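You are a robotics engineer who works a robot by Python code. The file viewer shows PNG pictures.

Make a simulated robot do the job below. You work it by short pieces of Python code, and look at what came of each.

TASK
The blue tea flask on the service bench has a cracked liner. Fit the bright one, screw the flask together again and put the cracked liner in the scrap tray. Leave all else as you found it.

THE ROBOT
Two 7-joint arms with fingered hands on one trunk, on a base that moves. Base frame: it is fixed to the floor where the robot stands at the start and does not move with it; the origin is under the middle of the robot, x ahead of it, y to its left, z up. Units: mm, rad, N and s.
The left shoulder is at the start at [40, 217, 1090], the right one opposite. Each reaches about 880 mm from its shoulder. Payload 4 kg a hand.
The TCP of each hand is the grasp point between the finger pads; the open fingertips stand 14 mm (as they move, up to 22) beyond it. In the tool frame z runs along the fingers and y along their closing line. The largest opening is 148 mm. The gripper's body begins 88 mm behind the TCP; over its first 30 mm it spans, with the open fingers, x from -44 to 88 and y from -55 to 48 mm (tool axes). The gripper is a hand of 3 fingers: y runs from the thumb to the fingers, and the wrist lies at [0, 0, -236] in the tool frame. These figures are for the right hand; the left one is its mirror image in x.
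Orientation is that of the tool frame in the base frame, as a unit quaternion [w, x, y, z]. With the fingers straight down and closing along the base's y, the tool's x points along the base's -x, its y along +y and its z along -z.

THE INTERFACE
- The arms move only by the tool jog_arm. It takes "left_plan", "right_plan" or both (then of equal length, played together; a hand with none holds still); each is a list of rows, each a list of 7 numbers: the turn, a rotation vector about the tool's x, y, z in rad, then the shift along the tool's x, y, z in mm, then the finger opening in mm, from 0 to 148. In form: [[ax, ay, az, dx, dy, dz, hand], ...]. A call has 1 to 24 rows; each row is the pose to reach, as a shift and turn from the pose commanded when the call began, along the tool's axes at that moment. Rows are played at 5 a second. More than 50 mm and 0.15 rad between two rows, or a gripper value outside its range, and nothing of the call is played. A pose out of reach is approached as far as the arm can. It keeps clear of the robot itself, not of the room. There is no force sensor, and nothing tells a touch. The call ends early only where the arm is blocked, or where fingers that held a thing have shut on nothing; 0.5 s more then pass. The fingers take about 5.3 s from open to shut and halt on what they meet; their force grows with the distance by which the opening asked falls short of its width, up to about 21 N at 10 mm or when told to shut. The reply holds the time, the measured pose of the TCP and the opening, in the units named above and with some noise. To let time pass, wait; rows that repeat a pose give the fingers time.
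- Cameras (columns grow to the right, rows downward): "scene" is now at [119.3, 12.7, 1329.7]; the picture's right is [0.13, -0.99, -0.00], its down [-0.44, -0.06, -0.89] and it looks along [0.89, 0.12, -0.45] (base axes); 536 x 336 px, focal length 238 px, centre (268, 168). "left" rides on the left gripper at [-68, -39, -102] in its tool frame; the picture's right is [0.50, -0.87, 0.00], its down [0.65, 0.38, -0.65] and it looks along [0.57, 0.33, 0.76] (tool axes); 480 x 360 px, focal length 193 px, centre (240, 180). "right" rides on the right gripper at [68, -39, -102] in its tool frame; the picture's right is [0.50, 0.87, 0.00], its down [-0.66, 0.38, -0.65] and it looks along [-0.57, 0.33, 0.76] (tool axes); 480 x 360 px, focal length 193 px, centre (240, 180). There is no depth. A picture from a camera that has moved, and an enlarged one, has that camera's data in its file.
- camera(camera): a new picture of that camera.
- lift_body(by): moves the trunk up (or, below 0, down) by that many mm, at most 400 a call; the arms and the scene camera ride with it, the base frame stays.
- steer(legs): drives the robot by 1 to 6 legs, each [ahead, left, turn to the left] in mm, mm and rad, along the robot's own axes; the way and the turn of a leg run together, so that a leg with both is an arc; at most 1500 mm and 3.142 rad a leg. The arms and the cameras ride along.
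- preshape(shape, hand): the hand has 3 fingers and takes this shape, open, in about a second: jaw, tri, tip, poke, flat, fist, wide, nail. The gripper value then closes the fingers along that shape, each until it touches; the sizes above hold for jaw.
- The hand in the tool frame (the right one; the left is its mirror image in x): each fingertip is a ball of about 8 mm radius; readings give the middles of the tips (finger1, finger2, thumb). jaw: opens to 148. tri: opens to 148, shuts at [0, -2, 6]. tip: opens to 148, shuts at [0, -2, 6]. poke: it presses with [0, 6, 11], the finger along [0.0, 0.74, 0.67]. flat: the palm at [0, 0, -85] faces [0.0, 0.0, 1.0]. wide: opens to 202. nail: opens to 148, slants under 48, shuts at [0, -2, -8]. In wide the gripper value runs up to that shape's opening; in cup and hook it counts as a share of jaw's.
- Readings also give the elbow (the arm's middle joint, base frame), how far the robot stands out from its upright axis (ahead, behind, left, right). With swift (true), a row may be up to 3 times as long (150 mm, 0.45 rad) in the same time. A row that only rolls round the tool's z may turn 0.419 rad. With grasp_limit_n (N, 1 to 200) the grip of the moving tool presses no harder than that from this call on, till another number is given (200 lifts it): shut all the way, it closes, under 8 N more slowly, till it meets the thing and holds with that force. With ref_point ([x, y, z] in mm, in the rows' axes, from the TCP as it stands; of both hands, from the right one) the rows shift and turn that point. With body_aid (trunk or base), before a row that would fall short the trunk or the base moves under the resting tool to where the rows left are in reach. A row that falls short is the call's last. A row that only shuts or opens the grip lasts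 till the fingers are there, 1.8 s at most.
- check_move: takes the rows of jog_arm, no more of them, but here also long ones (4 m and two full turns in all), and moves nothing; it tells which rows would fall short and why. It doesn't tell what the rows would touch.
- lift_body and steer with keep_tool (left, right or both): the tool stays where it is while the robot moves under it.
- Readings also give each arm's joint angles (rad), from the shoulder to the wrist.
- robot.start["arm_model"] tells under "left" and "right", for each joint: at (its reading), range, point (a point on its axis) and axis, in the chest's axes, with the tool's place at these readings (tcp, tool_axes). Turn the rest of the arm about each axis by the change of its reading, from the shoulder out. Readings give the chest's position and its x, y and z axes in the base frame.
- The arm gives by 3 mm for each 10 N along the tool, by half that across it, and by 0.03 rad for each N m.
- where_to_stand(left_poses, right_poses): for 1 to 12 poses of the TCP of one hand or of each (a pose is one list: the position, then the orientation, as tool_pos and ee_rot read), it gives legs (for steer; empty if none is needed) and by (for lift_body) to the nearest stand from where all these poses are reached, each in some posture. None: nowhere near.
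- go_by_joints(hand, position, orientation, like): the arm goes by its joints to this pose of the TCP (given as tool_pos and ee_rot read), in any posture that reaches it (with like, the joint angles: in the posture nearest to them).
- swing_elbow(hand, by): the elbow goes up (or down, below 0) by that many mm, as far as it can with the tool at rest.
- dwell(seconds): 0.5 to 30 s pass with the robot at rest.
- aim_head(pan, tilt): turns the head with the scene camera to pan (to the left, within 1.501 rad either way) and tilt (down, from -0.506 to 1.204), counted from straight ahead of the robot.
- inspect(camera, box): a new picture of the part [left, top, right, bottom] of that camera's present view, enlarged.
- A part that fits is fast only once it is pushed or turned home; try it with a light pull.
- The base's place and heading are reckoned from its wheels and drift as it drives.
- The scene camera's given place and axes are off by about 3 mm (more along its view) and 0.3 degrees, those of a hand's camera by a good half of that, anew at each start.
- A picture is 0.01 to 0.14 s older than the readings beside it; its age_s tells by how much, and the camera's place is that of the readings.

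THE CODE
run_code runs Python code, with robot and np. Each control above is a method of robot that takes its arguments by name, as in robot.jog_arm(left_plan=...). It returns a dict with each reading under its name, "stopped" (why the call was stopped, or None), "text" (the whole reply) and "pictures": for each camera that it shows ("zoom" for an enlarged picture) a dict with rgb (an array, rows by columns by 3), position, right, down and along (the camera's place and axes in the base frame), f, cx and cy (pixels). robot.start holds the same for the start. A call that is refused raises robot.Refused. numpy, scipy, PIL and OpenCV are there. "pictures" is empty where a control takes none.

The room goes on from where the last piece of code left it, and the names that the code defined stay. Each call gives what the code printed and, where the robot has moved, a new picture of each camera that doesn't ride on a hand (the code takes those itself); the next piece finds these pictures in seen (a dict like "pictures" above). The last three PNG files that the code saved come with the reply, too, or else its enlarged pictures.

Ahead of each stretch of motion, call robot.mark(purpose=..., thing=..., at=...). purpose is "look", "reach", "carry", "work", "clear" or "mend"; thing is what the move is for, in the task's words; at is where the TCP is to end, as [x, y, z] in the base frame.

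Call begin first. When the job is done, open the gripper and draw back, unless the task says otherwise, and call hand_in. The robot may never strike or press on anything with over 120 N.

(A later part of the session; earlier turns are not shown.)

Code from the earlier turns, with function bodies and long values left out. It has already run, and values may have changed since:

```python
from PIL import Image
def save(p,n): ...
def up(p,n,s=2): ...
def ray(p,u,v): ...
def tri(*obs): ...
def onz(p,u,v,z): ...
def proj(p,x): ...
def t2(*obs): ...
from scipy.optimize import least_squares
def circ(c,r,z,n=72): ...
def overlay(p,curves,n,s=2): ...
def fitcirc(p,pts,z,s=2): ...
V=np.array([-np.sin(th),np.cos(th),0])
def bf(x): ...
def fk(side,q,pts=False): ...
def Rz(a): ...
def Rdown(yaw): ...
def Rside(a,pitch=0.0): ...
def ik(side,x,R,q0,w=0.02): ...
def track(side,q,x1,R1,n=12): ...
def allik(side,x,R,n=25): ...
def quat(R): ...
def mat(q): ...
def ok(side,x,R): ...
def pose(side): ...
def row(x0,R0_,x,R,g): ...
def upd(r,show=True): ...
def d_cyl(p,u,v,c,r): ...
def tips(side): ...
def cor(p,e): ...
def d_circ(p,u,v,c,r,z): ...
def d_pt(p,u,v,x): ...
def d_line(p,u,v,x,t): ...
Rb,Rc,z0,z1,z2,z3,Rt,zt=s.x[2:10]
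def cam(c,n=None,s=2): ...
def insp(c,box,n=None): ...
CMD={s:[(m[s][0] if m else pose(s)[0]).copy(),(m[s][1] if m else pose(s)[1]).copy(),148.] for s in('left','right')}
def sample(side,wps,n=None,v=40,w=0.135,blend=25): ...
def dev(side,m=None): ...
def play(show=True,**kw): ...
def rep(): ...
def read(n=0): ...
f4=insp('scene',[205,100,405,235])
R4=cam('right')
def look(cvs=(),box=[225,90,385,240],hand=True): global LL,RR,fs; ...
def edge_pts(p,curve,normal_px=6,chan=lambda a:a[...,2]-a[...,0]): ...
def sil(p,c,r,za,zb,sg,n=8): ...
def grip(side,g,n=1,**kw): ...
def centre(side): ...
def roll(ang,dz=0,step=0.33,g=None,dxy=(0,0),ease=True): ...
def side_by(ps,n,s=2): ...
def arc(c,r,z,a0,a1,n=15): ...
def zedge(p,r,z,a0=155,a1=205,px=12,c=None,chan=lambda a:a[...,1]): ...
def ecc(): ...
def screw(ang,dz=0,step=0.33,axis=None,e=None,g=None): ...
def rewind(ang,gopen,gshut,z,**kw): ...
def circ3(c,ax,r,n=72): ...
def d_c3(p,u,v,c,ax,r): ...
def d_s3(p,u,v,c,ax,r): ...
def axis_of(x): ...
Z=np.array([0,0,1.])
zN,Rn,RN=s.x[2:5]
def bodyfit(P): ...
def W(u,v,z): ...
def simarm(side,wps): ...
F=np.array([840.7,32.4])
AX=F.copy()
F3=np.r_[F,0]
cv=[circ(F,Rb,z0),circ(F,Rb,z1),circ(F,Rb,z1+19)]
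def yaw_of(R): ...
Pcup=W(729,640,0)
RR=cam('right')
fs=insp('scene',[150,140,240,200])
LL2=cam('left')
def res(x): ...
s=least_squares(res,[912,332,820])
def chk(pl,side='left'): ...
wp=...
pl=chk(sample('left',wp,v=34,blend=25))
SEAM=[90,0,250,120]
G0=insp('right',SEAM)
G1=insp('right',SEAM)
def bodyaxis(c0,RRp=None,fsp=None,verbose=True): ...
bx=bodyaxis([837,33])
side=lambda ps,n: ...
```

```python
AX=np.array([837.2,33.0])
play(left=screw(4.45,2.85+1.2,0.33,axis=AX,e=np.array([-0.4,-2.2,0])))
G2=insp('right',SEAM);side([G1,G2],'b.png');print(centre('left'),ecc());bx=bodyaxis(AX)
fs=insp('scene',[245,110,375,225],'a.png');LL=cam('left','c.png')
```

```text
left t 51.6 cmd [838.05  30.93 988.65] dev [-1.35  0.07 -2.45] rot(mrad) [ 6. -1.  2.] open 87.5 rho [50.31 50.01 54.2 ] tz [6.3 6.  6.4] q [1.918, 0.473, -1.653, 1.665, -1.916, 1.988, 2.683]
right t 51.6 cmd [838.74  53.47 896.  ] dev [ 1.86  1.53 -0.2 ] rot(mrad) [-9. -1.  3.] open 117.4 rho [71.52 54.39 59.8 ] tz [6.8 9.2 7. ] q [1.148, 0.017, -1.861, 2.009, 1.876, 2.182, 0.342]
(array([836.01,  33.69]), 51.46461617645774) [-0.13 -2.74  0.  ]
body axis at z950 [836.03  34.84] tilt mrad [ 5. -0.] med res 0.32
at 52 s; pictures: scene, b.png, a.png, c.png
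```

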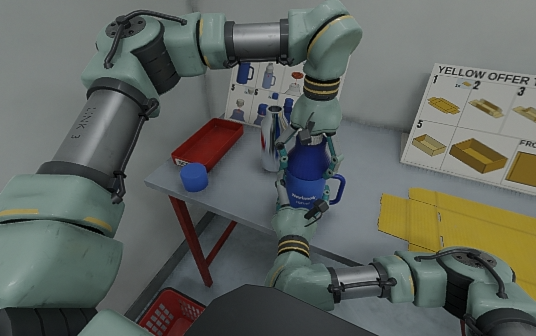

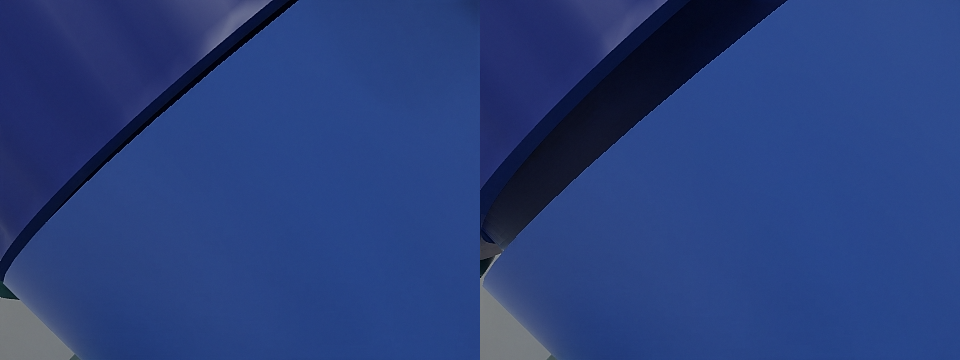

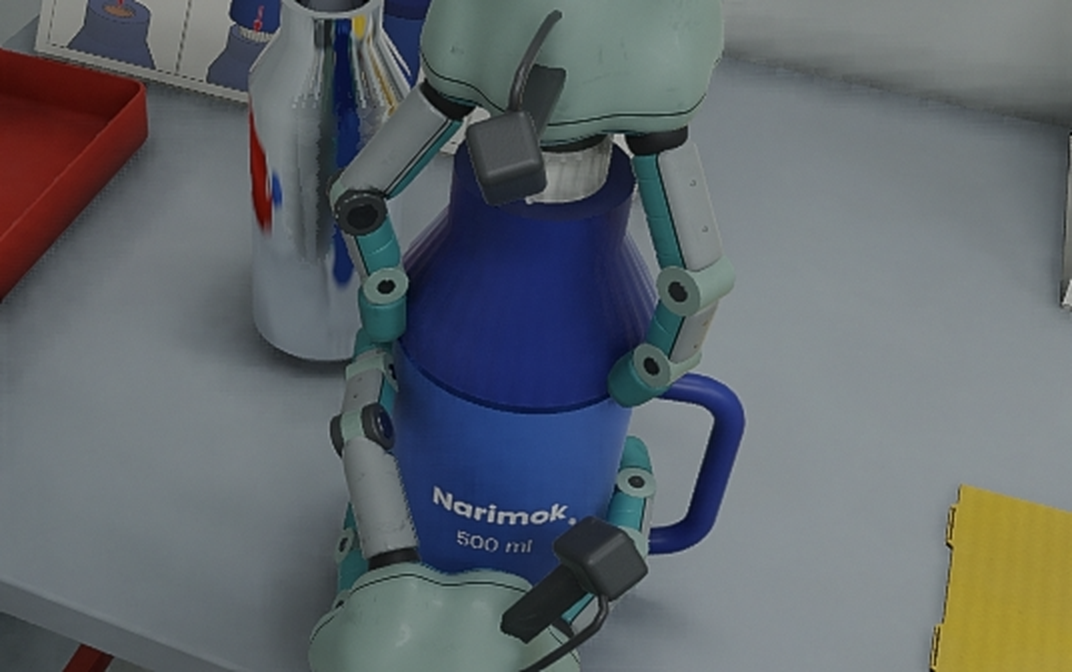

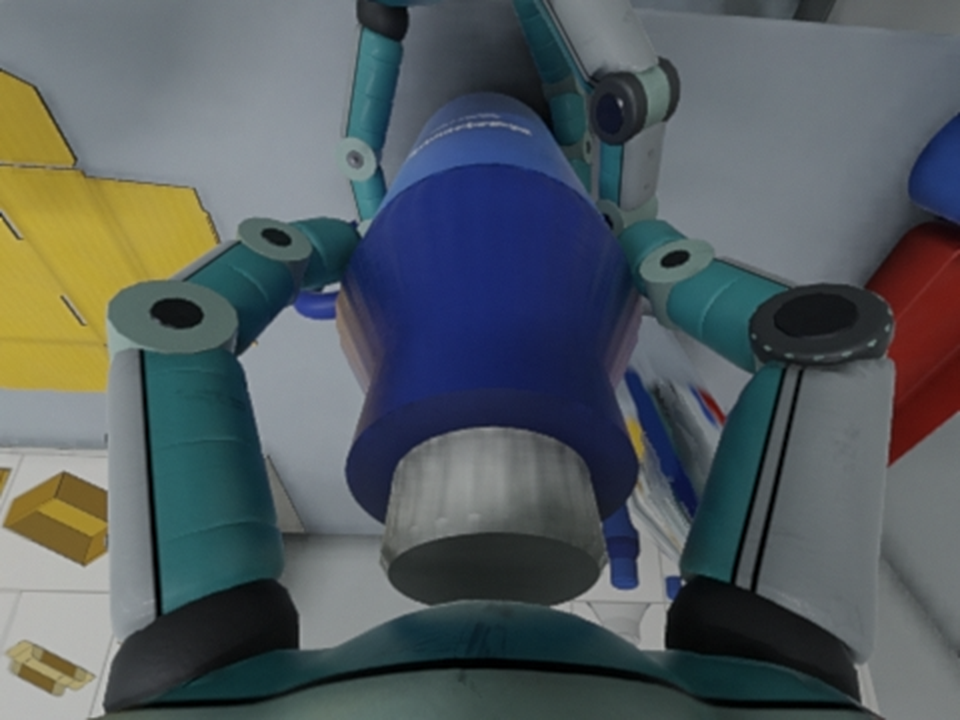

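```python
from scipy.ndimage import map_coordinates
def profile(p,c,r,az,zs):
    P=np.array([[c[0]+r*np.cos(az),c[1]+r*np.sin(az),z] for z in zs]);q=proj(p,P);im=np.array(p['rgb']).astype(float)
    return np.stack([map_coordinates(im[...,k],[q[:,1]-.5,q[:,0]-.5],order=1,mode='nearest') for k in range(3)],1)
def gap(p,c=None):
    c=AX if c is None else c;zs=np.arange(960,984,.05)
    pr=np.mean([profile(p,c,Rb,np.radians(a_),zs) for a_ in np.arange(160,176,1.)],0);b=pr[:,2]
    dark=b<0.72*np.median(b[:60]);i=np.where(dark)[0]
    if len(i)==0:return 0.
    j=np.where(np.diff(i)>4)[0];e=i[j[0]] if len(j) else i[-1]
    return round(zs[i[0]],2),round(zs[e]-zs[i[0]],2)
print(gap(G0,F),gap(G1),gap(G2))
AX=np.array([836.7,33.2])
rewind(-5.5,106,74,987.0)
G3=insp('right',SEAM);print(centre('left'),ecc(),gap(G3));bx=bodyaxis(AX)
play(left=screw(1.6,1.0+2.0,0.33,axis=AX))
G4=insp('right',SEAM);side([G3,G4],'b.png');print(centre('left'),ecc(),gap(G4));bx=bodyaxis(AX)
LL=cam('left','c.png')
```

```text
(np.float64(967.3), np.float64(0.25)) (np.float64(968.5), np.float64(0.8)) (np.float64(969.05), np.float64(3.65))
opened 103.1
left t 57.5 cmd [836.7  33.2 987. ] dev [ 0.1 -0.9 -0.5] rot(mrad) [ 0. -4. -4.] open 86.9 rho [51.16 52.   52.3 ] tz [6.3 6.6 5.4] q [2.086, 0.449, -1.908, 1.677, -1.656, 1.73, -2.763]
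right t 57.5 cmd [838.74  53.47 896.  ] dev [ 1.56  1.33 -0.4 ] rot(mrad) [-6. -1.  0.] open 117.7 rho [71.52 54.04 60.6 ] tz [6.8 9.7 7.5] q [1.147, 0.017, -1.861, 2.007, 1.873, 2.183, 0.342]
(array([836.69,  32.97]), 51.82016506463354) [ 0.48 -0.48  0.  ] (np.float64(968.75), np.float64(3.7))
body axis at z950 [835.2   34.63] tilt mrad [-3. -2.] med res 0.31
left t 59.3 cmd [837.36  33.36 990.  ] dev [-0.96  0.34 -2.  ] rot(mrad) [ 4.  1. -3.] open 87.4 rho [51.96 52.   52.3 ] tz [6.6 6.6 5.4] q [2.058, 0.456, -1.859, 1.672, -1.702, 1.784, -1.175]
right t 59.3 cmd [838.74  53.47 896.  ] dev [ 1.76  1.13 -0.2 ] rot(mrad) [-6. -1.  0.] open 118.7 rho [71.52 54.21 59.8 ] tz [6.8 9.1 6.1] q [1.147, 0.019, -1.861, 2.009, 1.874, 2.183, 0.344]
(array([836.26,  33.55]), 52.08449454697416) [ 0.02 -0.22  0.  ] (np.float64(969.15), np.float64(4.7))
body axis at z950 [835.89  34.24] tilt mrad [ 4. -5.] med res 0.26
at 59 s; pictures: scene, b.png, c.png
```

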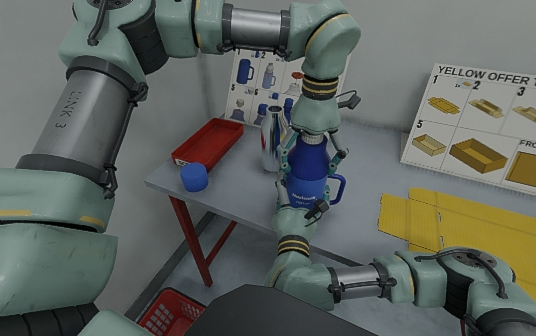

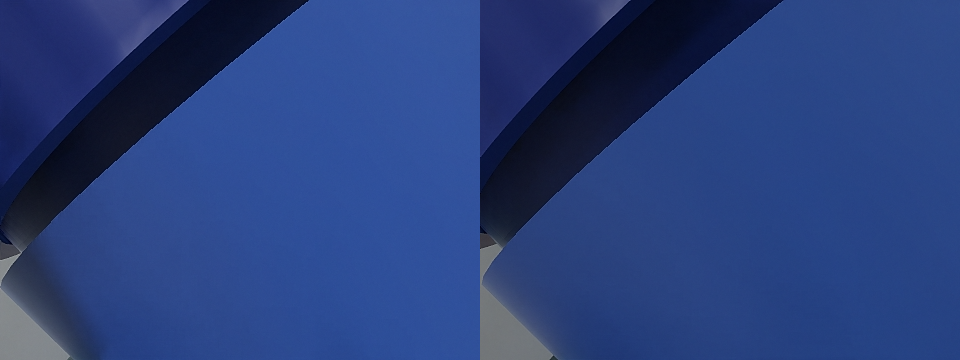

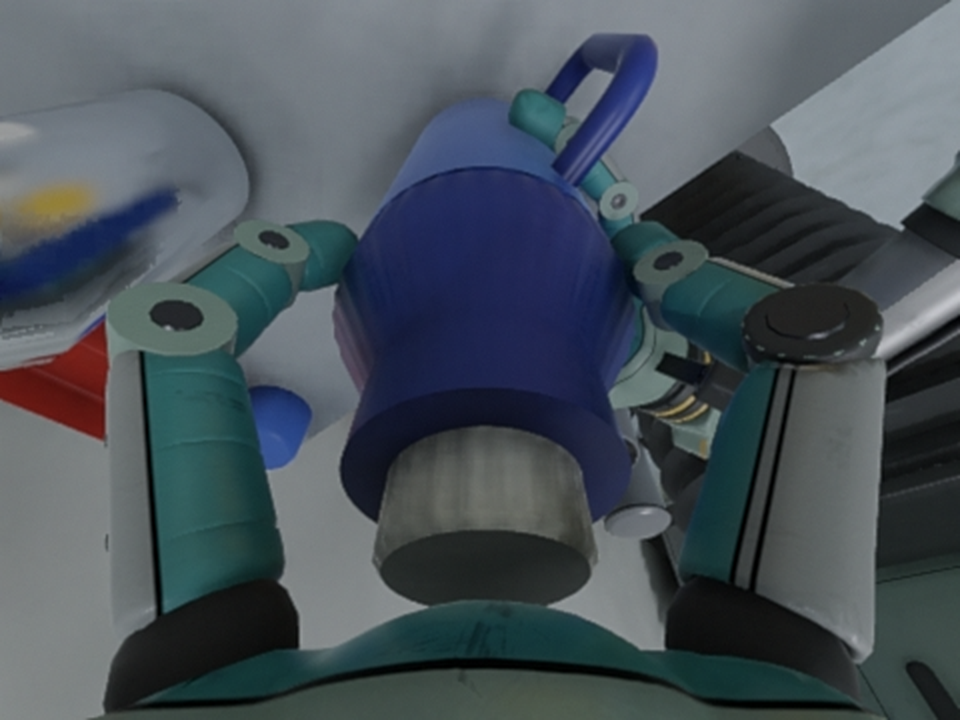

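```python
tot=7.05
for k in range(2):
    play(left=screw(1.95,1.25,0.33,axis=AX,e=np.array([0.2,-0.3,0])));tot+=1.95
    G5=insp('right',SEAM);g_=gap(G5);print(tot,centre('left'),g_,'thread',tot*.637+.2)
    if g_[1]>tot*.637+.2+0.9:break
side([G4,G5],'b.png');bx=bodyaxis(AX);LL=cam('left','c.png')
```

```text
left t 61.3 cmd [836.44  33.45 991.25] dev [-0.84 -0.55 -1.45] rot(mrad) [6. 5. 4.] open 87.5 rho [49.57 50.82 52.3 ] tz [5.4 6.  5.4] q [2.011, 0.468, -1.784, 1.67, -1.775, 1.859, 0.764]
right t 61.3 cmd [838.74  53.47 896.  ] dev [ 2.16  1.43 -0.3 ] rot(mrad) [-7.  0.  1.] open 117.4 rho [72.23 54.6  61.2 ] tz [7.3 8.7 8.3] q [1.148, 0.017, -1.861, 2.007, 1.878, 2.18, 0.344]
9.0 (array([836.85,  31.99]), 50.88596769760992) (np.float64(969.4), np.float64(5.75)) thread 5.933000000000001
left t 63.3 cmd [836.57  32.87 992.5 ] dev [1.13 0.13 0.4 ] rot(mrad) [ 0. -2.  6.] open 87.1 rho [49.57 50.82 52.5 ] tz [5.4 6.  6.6] q [1.95, 0.476, -1.677, 1.669, -1.881, 1.965, 2.691]
right t 63.3 cmd [838.74  53.47 896.  ] dev [ 1.66  1.63 -0.6 ] rot(mrad) [-10.  -1.   0.] open 117.3 rho [71.89 54.6  60.  ] tz [7.1 8.7 7.5] q [1.148, 0.017, -1.861, 2.007, 1.874, 2.183, 0.34]
10.95 (array([838.08,  34.66]), 50.95511412009251) (np.float64(971.8), np.float64(9.0)) thread 7.1751499999999995
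body axis at z950 [835.56  34.98] tilt mrad [-1. -1.] med res 0.31
at 63 s; pictures: scene, b.png, c.png
```

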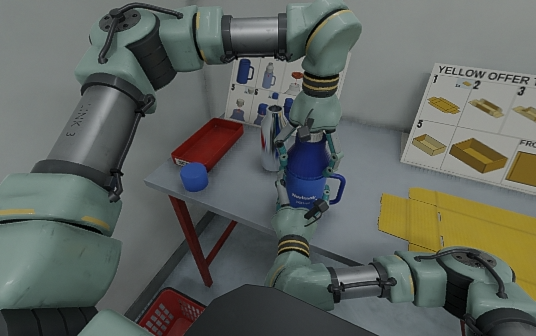

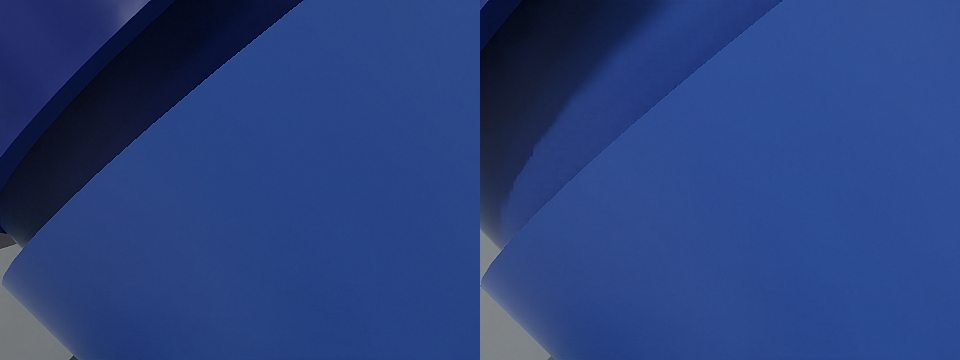

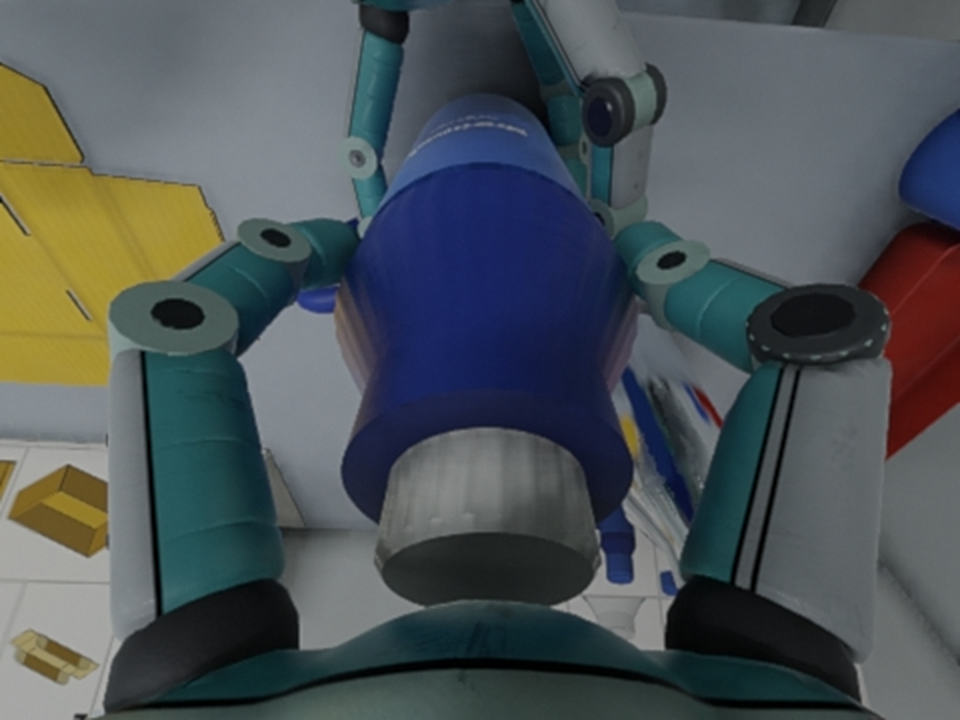

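```python
x=CMD['left'][0].copy();R_=CMD['left'][1];LA=insp('left',[150,60,330,310])
robot.mark(purpose='carry',thing='flask shoulder with stopper',at=[float(x[0]),float(x[1]),1062.])
play(left=[(x+[0,0,d],R_,74) for d in (1.5,3.5,6,8)])
LB=insp('left',[150,60,330,310]);side([LA,LB],'b.png');fs=insp('scene',[245,110,375,225],'a.png');RR=cam('right','c.png')
```

```text
left t 64.7 cmd [ 836.57   32.87 1000.5 ] dev [1.03 2.43 0.9 ] rot(mrad) [ 2. -2. -0.] open 87.2 rho [49.71 50.71 52.5 ] tz [6.  6.2 6.6] q [1.965, 0.475, -1.677, 1.656, -1.873, 1.979, 2.67]
right t 64.7 cmd [838.74  53.47 896.  ] dev [ 1.76  1.13 -0.3 ] rot(mrad) [-3.  0.  1.] open 117.3 rho [71.89 54.6  60.  ] tz [7.1 8.7 7.5] q [1.148, 0.019, -1.859, 2.009, 1.874, 2.183, 0.344]
at 65 s; pictures: scene, b.png, a.png, c.png
```

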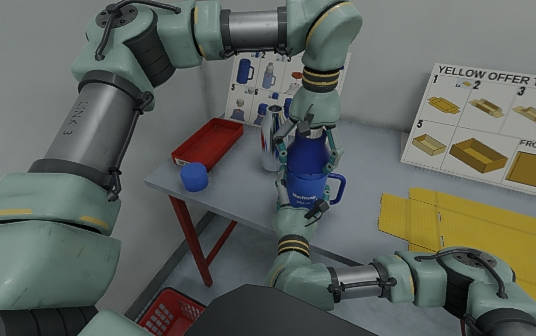

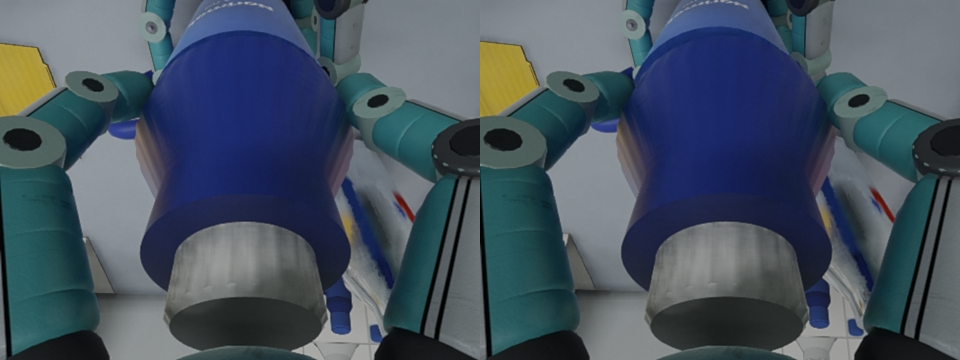

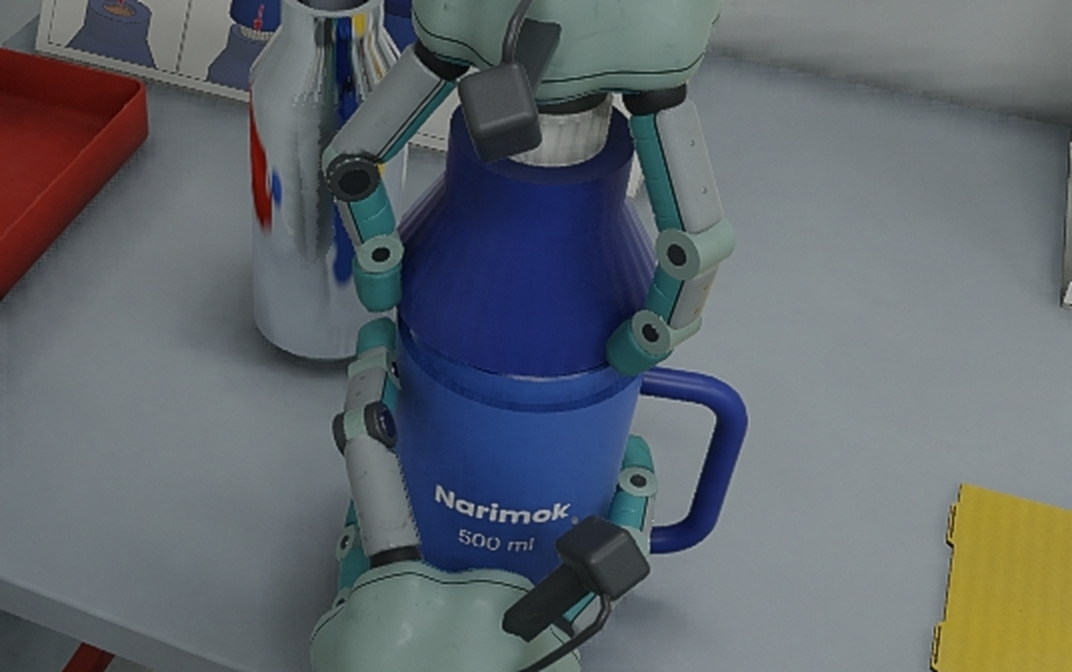

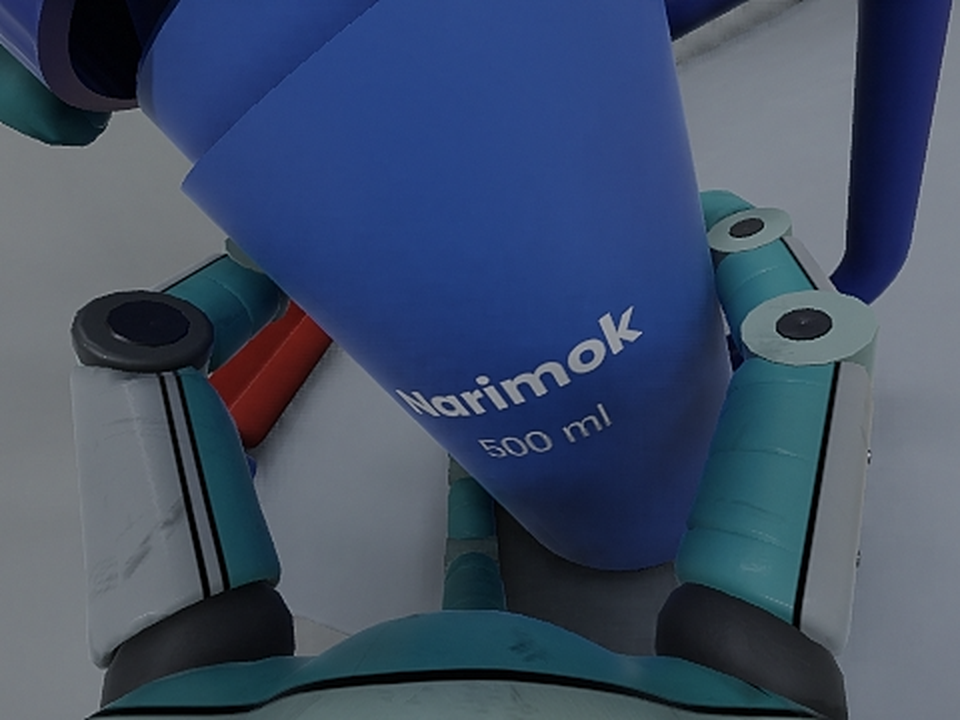

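```python
x=CMD['left'][0].copy()
play(left=sample('left',[(x+[0,0,63],None,None)],v=14))
B8=insp('scene',[270,125,350,190],'a.png');LL=cam('left','b.png');RR=cam('right','c.png');bx=bodyaxis(AX)
```

```text
left t 66.7 cmd [ 836.57   32.87 1063.5 ] dev [-0.07  0.73  0.4 ] rot(mrad) [ 2. -2. -0.] open 87.1 rho [49.71 50.71 52.5 ] tz [6.  6.2 6.6] q [2.087, 0.438, -1.686, 1.543, -1.824, 2.089, 2.546]
right t 66.7 cmd [838.74  53.47 896.  ] dev [ 1.76  1.23 -0.3 ] rot(mrad) [-5. -0. -1.] open 117.0 rho [71.89 54.6  60.  ] tz [7.1 8.7 7.5] q [1.148, 0.019, -1.859, 2.009, 1.874, 2.183, 0.344]
body axis at z950 [836.24  33.66] tilt mrad [ 1. -3.] med res 0.33
at 67 s; pictures: scene, a.png, b.png, c.png
```

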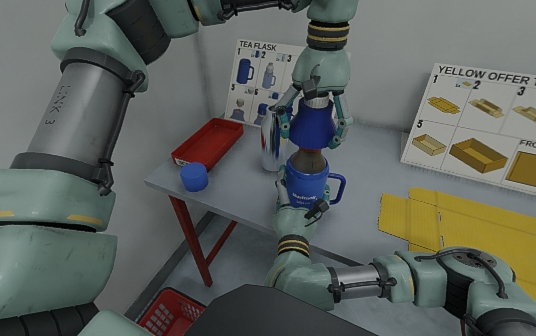

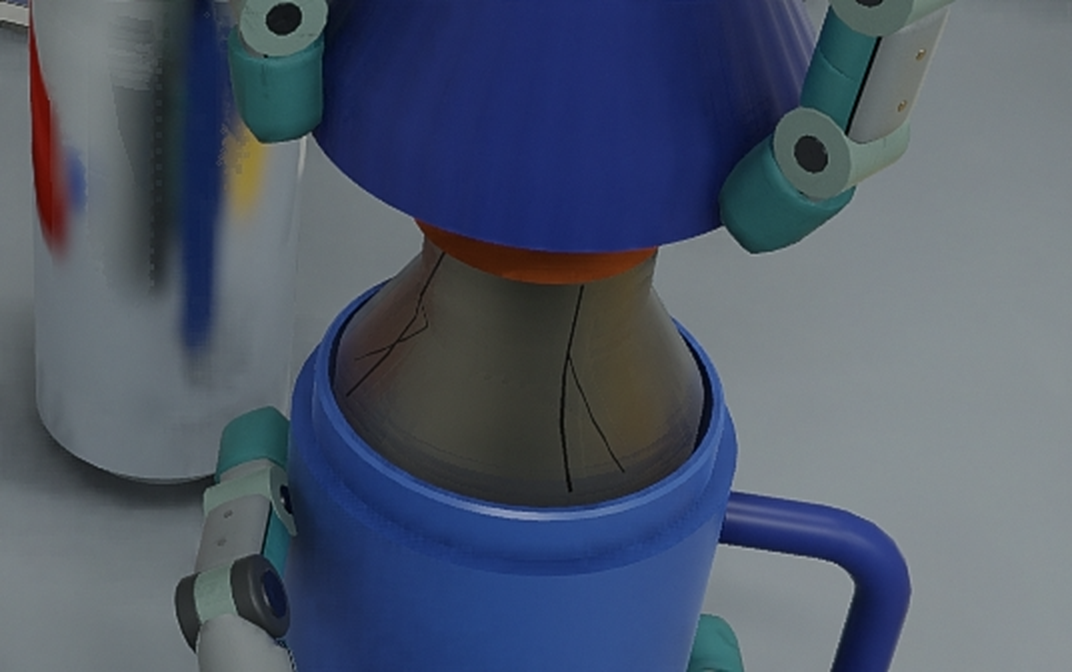

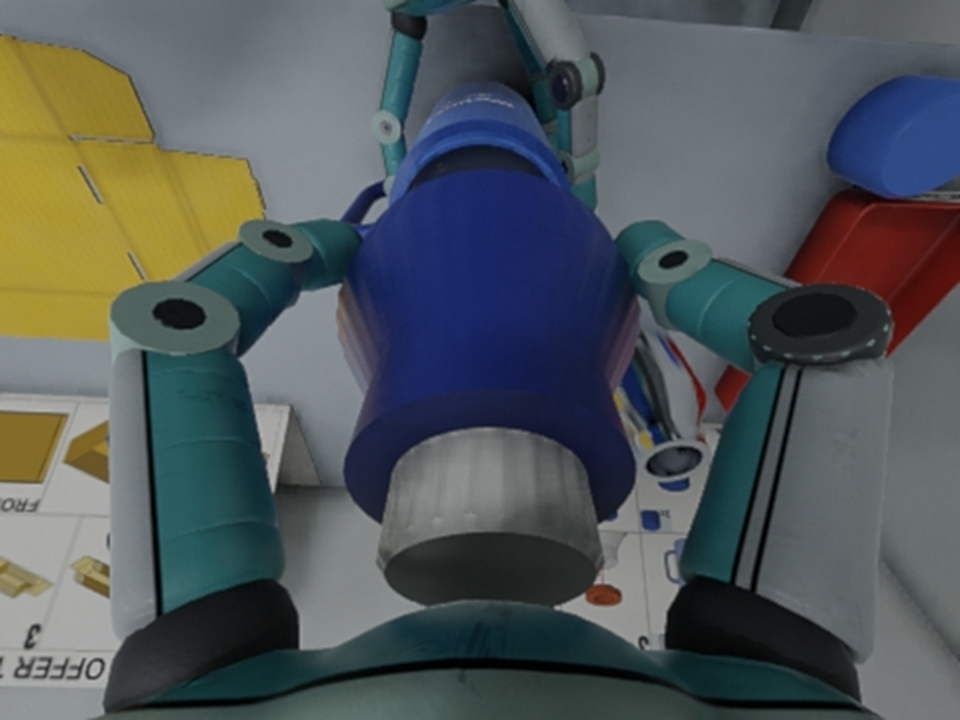

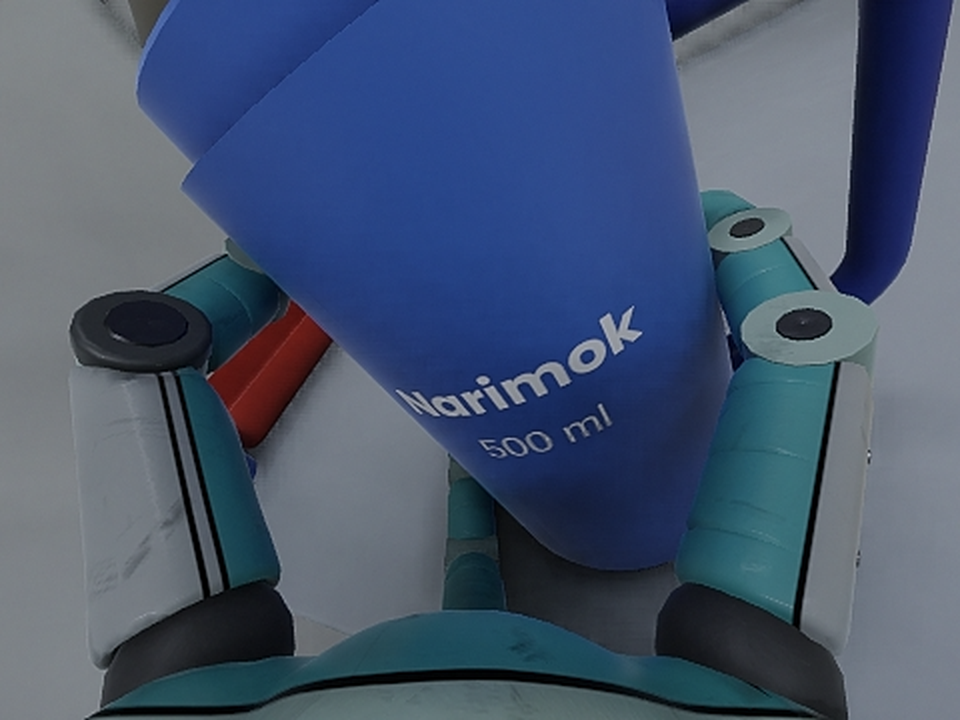

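```python
Psh=W(745,508,0)
robot.mark(purpose='carry',thing='flask shoulder with stopper',at=[float(Psh[0]),float(Psh[1]),833.])
wp=[(W(755,450,1066),None,None),(Psh+[0,0,1010],None,None),(Psh+[0,0,846],None,None)]
R_=CMD['left'][1]
pl=chk(sample('left',wp,v=28,blend=35)+[(Psh+[0,0,z],R_,74) for z in (840,836,834,833)])
play(left=pl)
fs=insp('scene',[180,140,290,220]);cc=[circ(Psh,Rb,819)];overlay(fs,cc,'a.png');LL=cam('left','b.png')
B9=insp('scene',[270,125,350,190],'c.png')
```

```text
left t 71.1 cmd [878.28 204.22 833.  ] dev [0.32 1.18 2.  ] rot(mrad) [ 0.  0. -0.] open 87.2 rho [49.71 50.71 54.3 ] tz [6.  6.2 6.1] q [1.714, 0.93, -1.824, 1.887, -2.051, 1.691, 2.58]
right t 71.1 cmd [838.74  53.47 896.  ] dev [ 1.56  1.23 -0.3 ] rot(mrad) [-5. -0. -1.] open 117.3 rho [71.89 53.53 60.  ] tz [7.1 9.4 7.5] q [1.147, 0.021, -1.861, 2.007, 1.874, 2.18, 0.349]
at 71 s; pictures: scene, a.png, b.png, c.png
```

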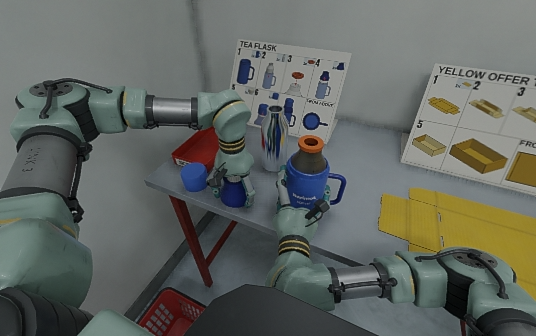

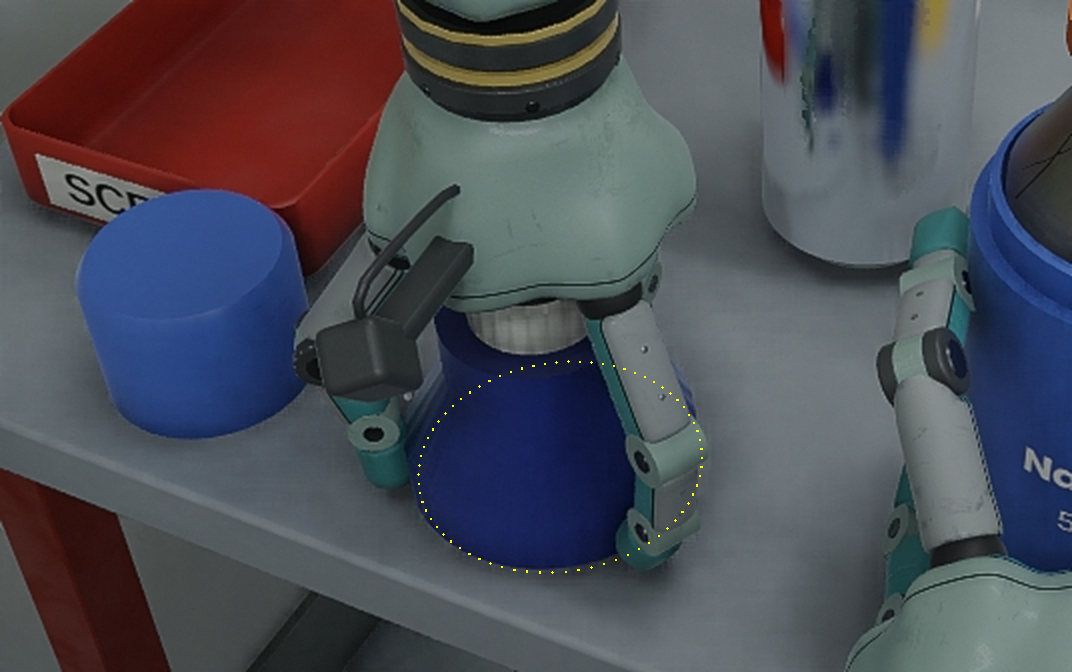

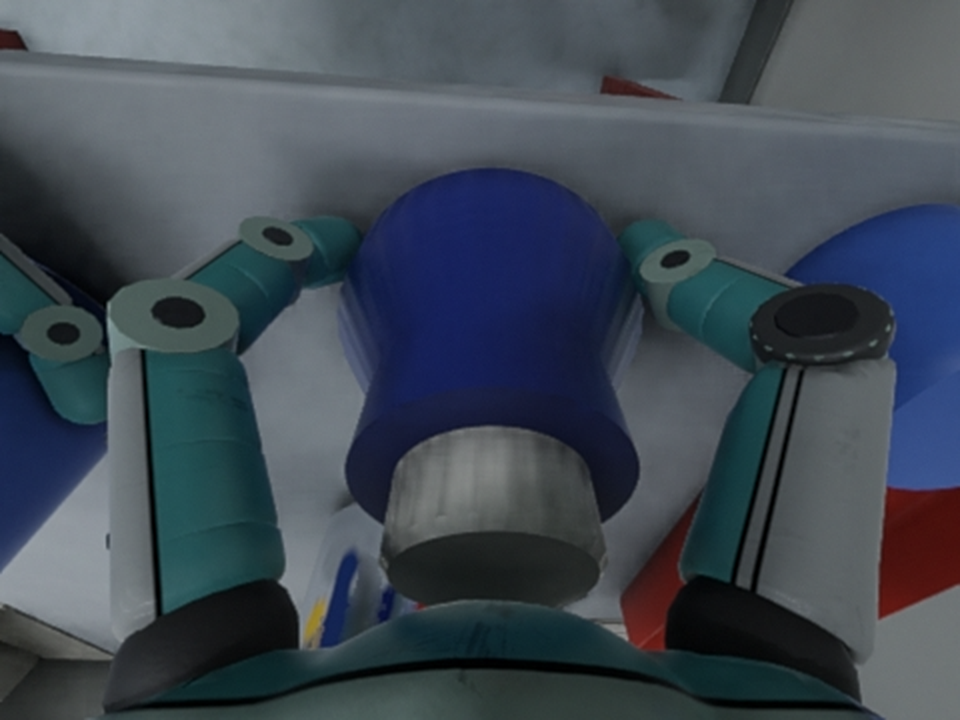

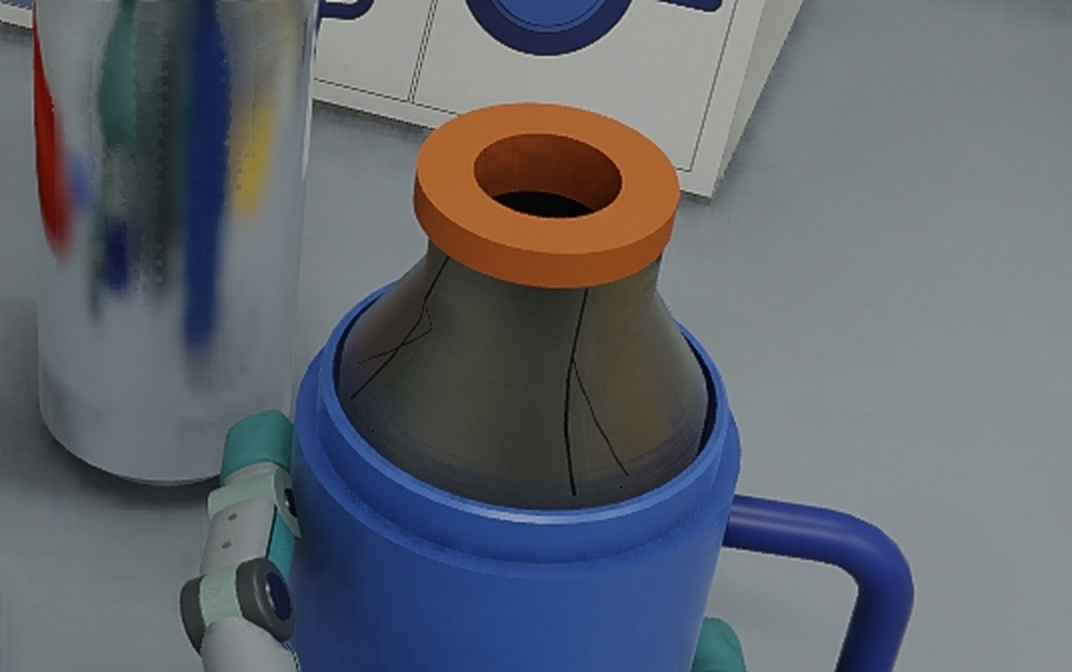

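```python
R_sh=CMD['left'][1].copy()
robot.mark(purpose='clear',thing='flask shoulder with stopper',at=[float(Psh[0]),float(Psh[1]),836.])
play(left=[(Psh+[0,0,834.5],R_sh,90),(Psh+[0,0,835.5],R_sh,106),(Psh+[0,0,835.5],R_sh,108)])
LLsh=cam('left');overlay(LLsh,[circ(Psh,Rb,820.5),circ(Psh,30.5,820.5+67.3),circ(Psh,20,820.5+86)],'b.png')
def res(x):
    c=x[:2];o=[]
    for u,v in [(416,170),(460,115),(530,102),(620,122),(679,195),(640,241),(565,254),(470,228)]:o.append(d_c3(B9,u,v,[*x[9:11],x[2]],Z,x[3]))
    for u,v in [(440,243),(500,279),(560,288),(640,270)]:o.append(d_c3(B9,u,v,[*x[9:11],x[4]],Z,x[3]))
    for u,v in [(333,370),(355,318),(380,455),(470,499),(555,510),(660,490),(718,410),(700,352)]:o.append(d_c3(B9,u,v,[*c,x[5]],Z,x[6]))
    for u,v in [(297,400),(330,485),(420,555),(530,579),(650,560),(741,450)]:o.append(d_c3(B9,u,v,[*c,x[7]],Z,Rb))
    for u,v in [(315,415),(722,470)]:o.append(d_s3(B9,u,v,[*c,970],Z,x[8]))
    o+=[(x[7]-969)*3]+list((x[9:11]-c)*.3)
    return o
s=least_squares(res,[836,33,1029,25,1021,981,39,969,42,836,33]);print(s.x,s.fun)
overlay(B9,[circ(s.x[9:11],s.x[3],s.x[2]),circ(s.x[9:11],s.x[3],s.x[4]),circ(s.x[:2],s.x[6],s.x[5]),circ(s.x[:2],Rb,969),circ(s.x[9:11],Rn,s.x[4]-17),circ(s.x[9:11],14,s.x[2]),circ(s.x[9:11],14,s.x[2]-14)],'a.png')
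```

```text
left t 72.7 cmd [878.28 204.22 835.5 ] dev [0.32 0.18 0.3 ] rot(mrad) [ 2. -2. -0.] open 110.1 rho [62.06 62.78 63.6 ] tz [5.9 6.1 6.1] q [1.716, 0.929, -1.826, 1.887, -2.053, 1.695, 2.583]
right t 72.7 cmd [838.74  53.47 896.  ] dev [ 1.66  1.23 -0.3 ] rot(mrad) [-3. -1. -3.] open 117.7 rho [71.89 53.53 59.81] tz [7.1 9.4 7.7] q [1.147, 0.021, -1.861, 2.009, 1.874, 2.182, 0.347]
[ 836.32   31.84 1032.85   25.24 1024.99  980.86   39.65  969.01   42.8   836.53   33.23] [ 0.43  0.16  0.07 -0.27 -0.24  0.28  0.11 -0.5  -0.58  0.19  0.22  0.07  0.1  -0.02 -0.06 -0.22 -0.24  0.51 -0.04 -0.11  0.6  -0.8   0.37  0.28 -0.09  0.03
 -0.07  0.07  0.02  0.06  0.42]
at 73 s; pictures: scene, b.png, a.png
```

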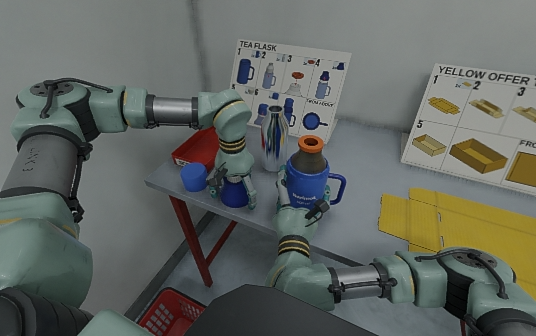

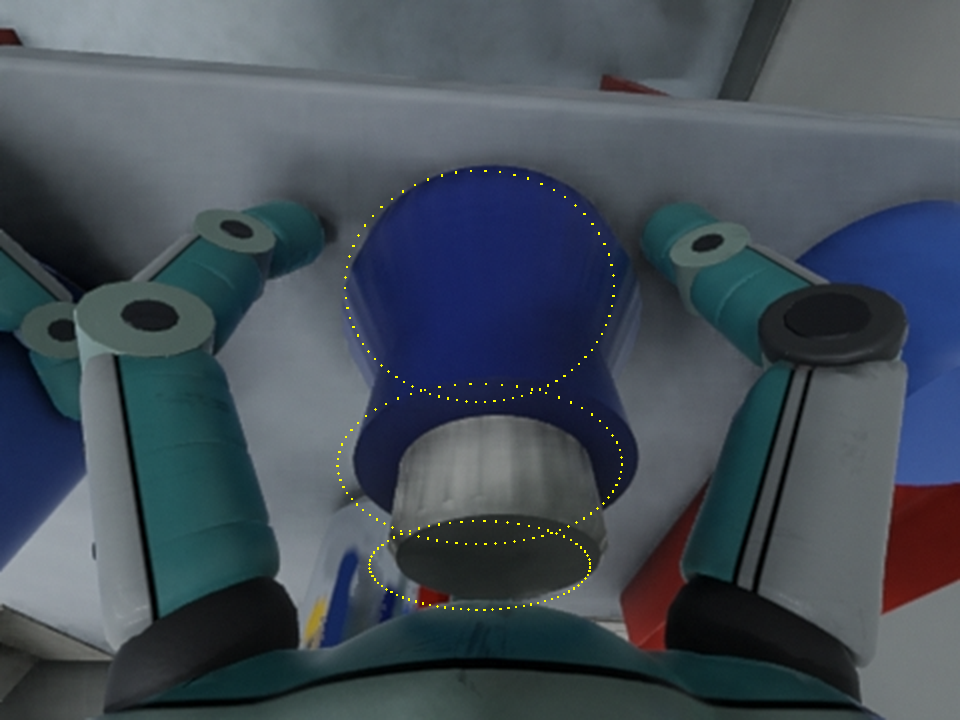

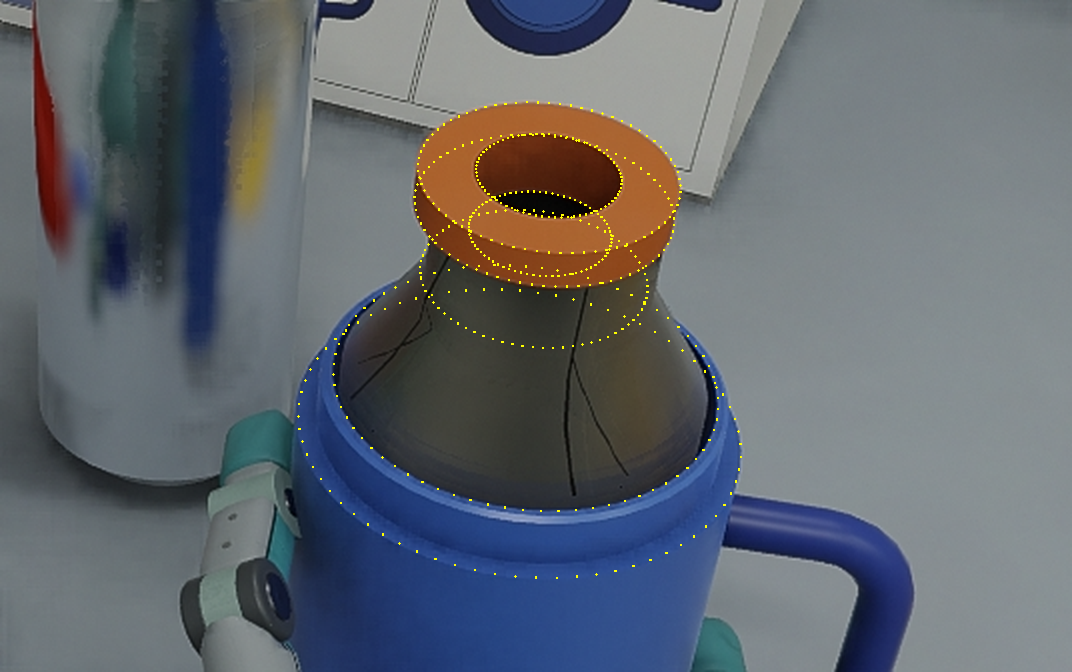

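```python
F=np.array([836.3,32.6]);AX=F.copy();F3=np.r_[F,0]
robot.mark(purpose='reach',thing='cracked liner',at=[float(F[0]),float(F[1]),1018.])
wp=[(Psh+[0,0,930],None,108),(W(750,480,1030),None,86),(F3+V*55+[0,0,1068],None,72),(F3+[0,0,1058],None,72)]
play(left=chk(sample('left',wp,v=32,blend=30)))
B9=insp('scene',[270,125,350,190]);L9=insp('left',[170,30,310,200])
cr=[circ(F,25.2,1032.8),circ(F,25.2,1025),circ(F,39.6,981),circ(F,Rb,969),circ(F,Rn,1008)]
overlay(B9,cr,'a.png');overlay(L9,cr,'b.png');LL=cam('left','c.png')
```

```text
left t 76.1 cmd [ 836.3   32.6 1058. ] dev [ 0.3 -1.6 -0.4] rot(mrad) [ 4. -2.  2.] open 72.4 rho [43.74 43.96 44.1 ] tz [6.2 6.2 6.1] q [2.066, 0.44, -1.674, 1.555, -1.84, 2.084, 2.56]
right t 76.1 cmd [838.74  53.47 896.  ] dev [ 1.66  1.23 -0.4 ] rot(mrad) [-5. -2.  2.] open 117.6 rho [71.89 53.53 60.5 ] tz [7.1 9.4 6.7] q [1.145, 0.017, -1.861, 2.005, 1.873, 2.182, 0.346]
at 76 s; pictures: scene, a.png, b.png, c.png
```

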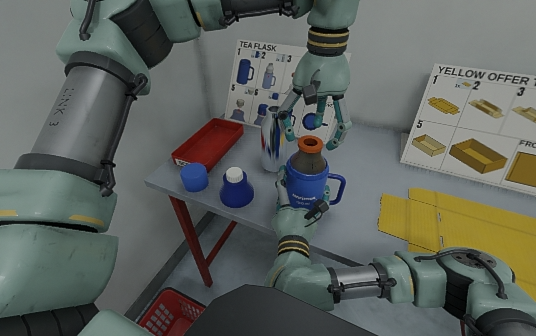

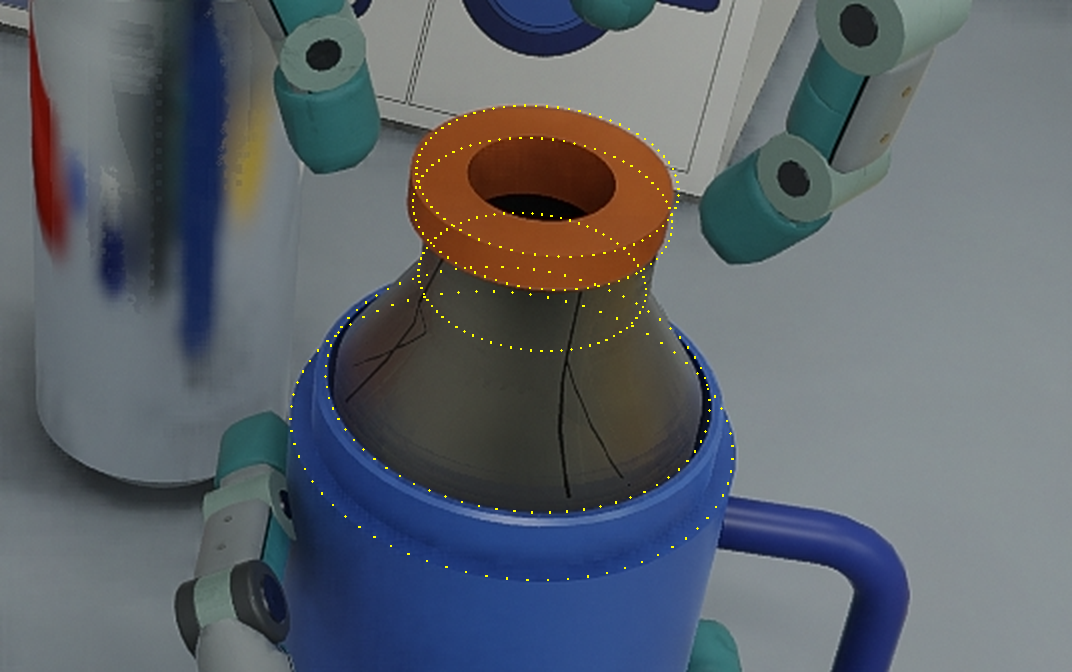

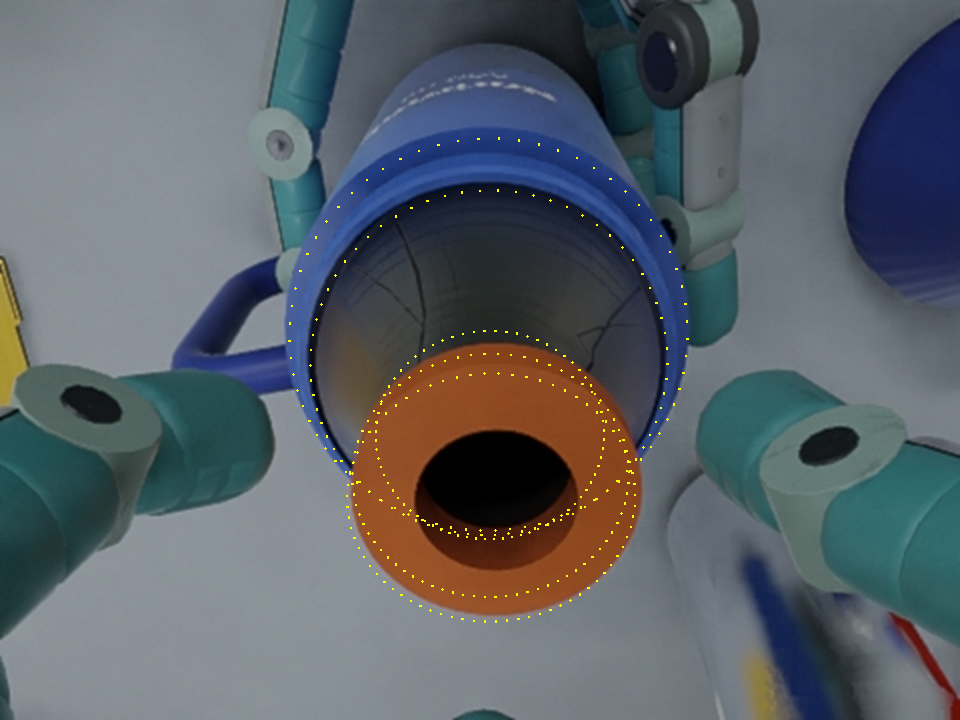

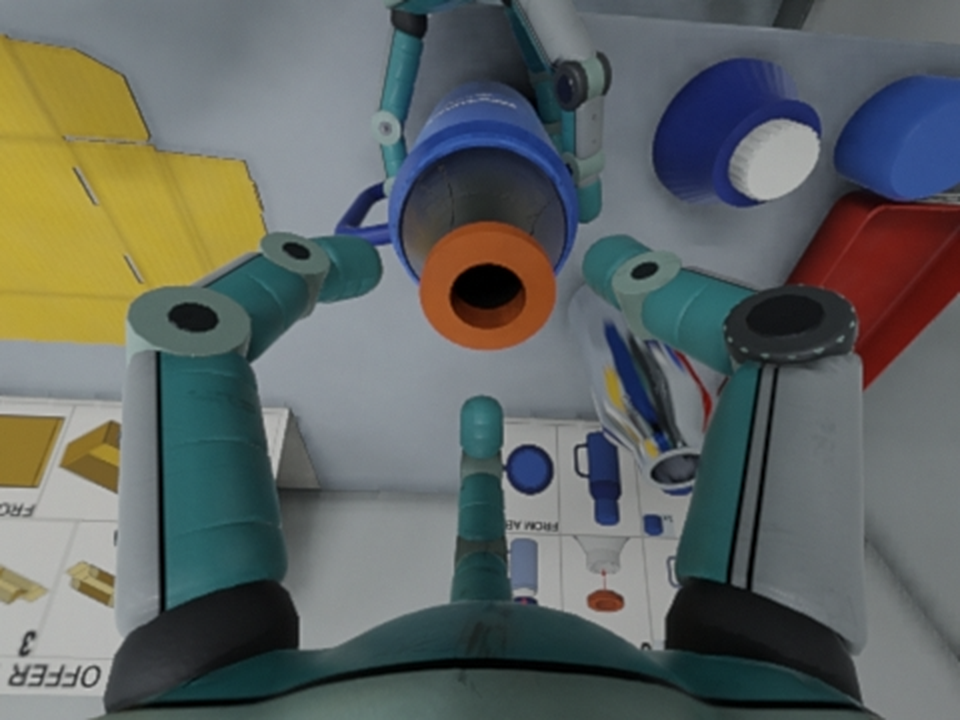

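```python
def fitc(obs,x0,r=None,z=None):
    def res(x):
        o=[d_c3(p,u,v,x[:3],Z,x[3]) for p,pts in obs for u,v in pts]
        if r is not None:o.append((x[3]-r)*10)
        if z is not None:o.append((x[2]-z)*10)
        return o
    s=least_squares(res,x0);print(s.x,'rms',np.sqrt(np.mean(s.fun**2)).round(2));return s.x
rb=[(410,174),(455,117),(525,104),(615,125),(673,198),(634,244),(560,256),(464,231)]
rl=[(352,505),(641,500),(497,615),(395,583),(600,582),(497,365)]
fitc([(B9,rb),(L9,rl)],[836,33,1031,25])
fitc([(B9,[(468,172),(535,136),(616,186),(550,221)]),(L9,[(415,503),(496,430),(578,502),(497,570)])],[836,33,1031,14])
mb=[(328,372),(350,320),(375,457),(465,502),(550,513),(655,493),(713,413),(695,354)];ml=[(488,182),(309,360),(667,360),(362,232),(615,232)]
fitc([(B9,mb),(L9,ml)],[836,33,981,39.6])
fitc([(L9,ml)],[836,33,981,39.6],z=981);fitc([(B9,mb)],[836,33,981,39.6],z=981);bodyaxis(AX)
```

```text
[ 834.65   34.04 1034.09   25.12] rms 0.29
[ 834.35   34.07 1034.24   14.1 ] rms 0.11
[834.46  32.51 982.27  39.49] rms 0.34
[834.7   32.91 981.    39.51] rms 0.04
[835.99  31.93 981.    39.67] rms 0.23
body axis at z950 [835.91  33.65] tilt mrad [-5. -5.] med res 0.3
at 76 s; pictures: 214_zoom.png
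```

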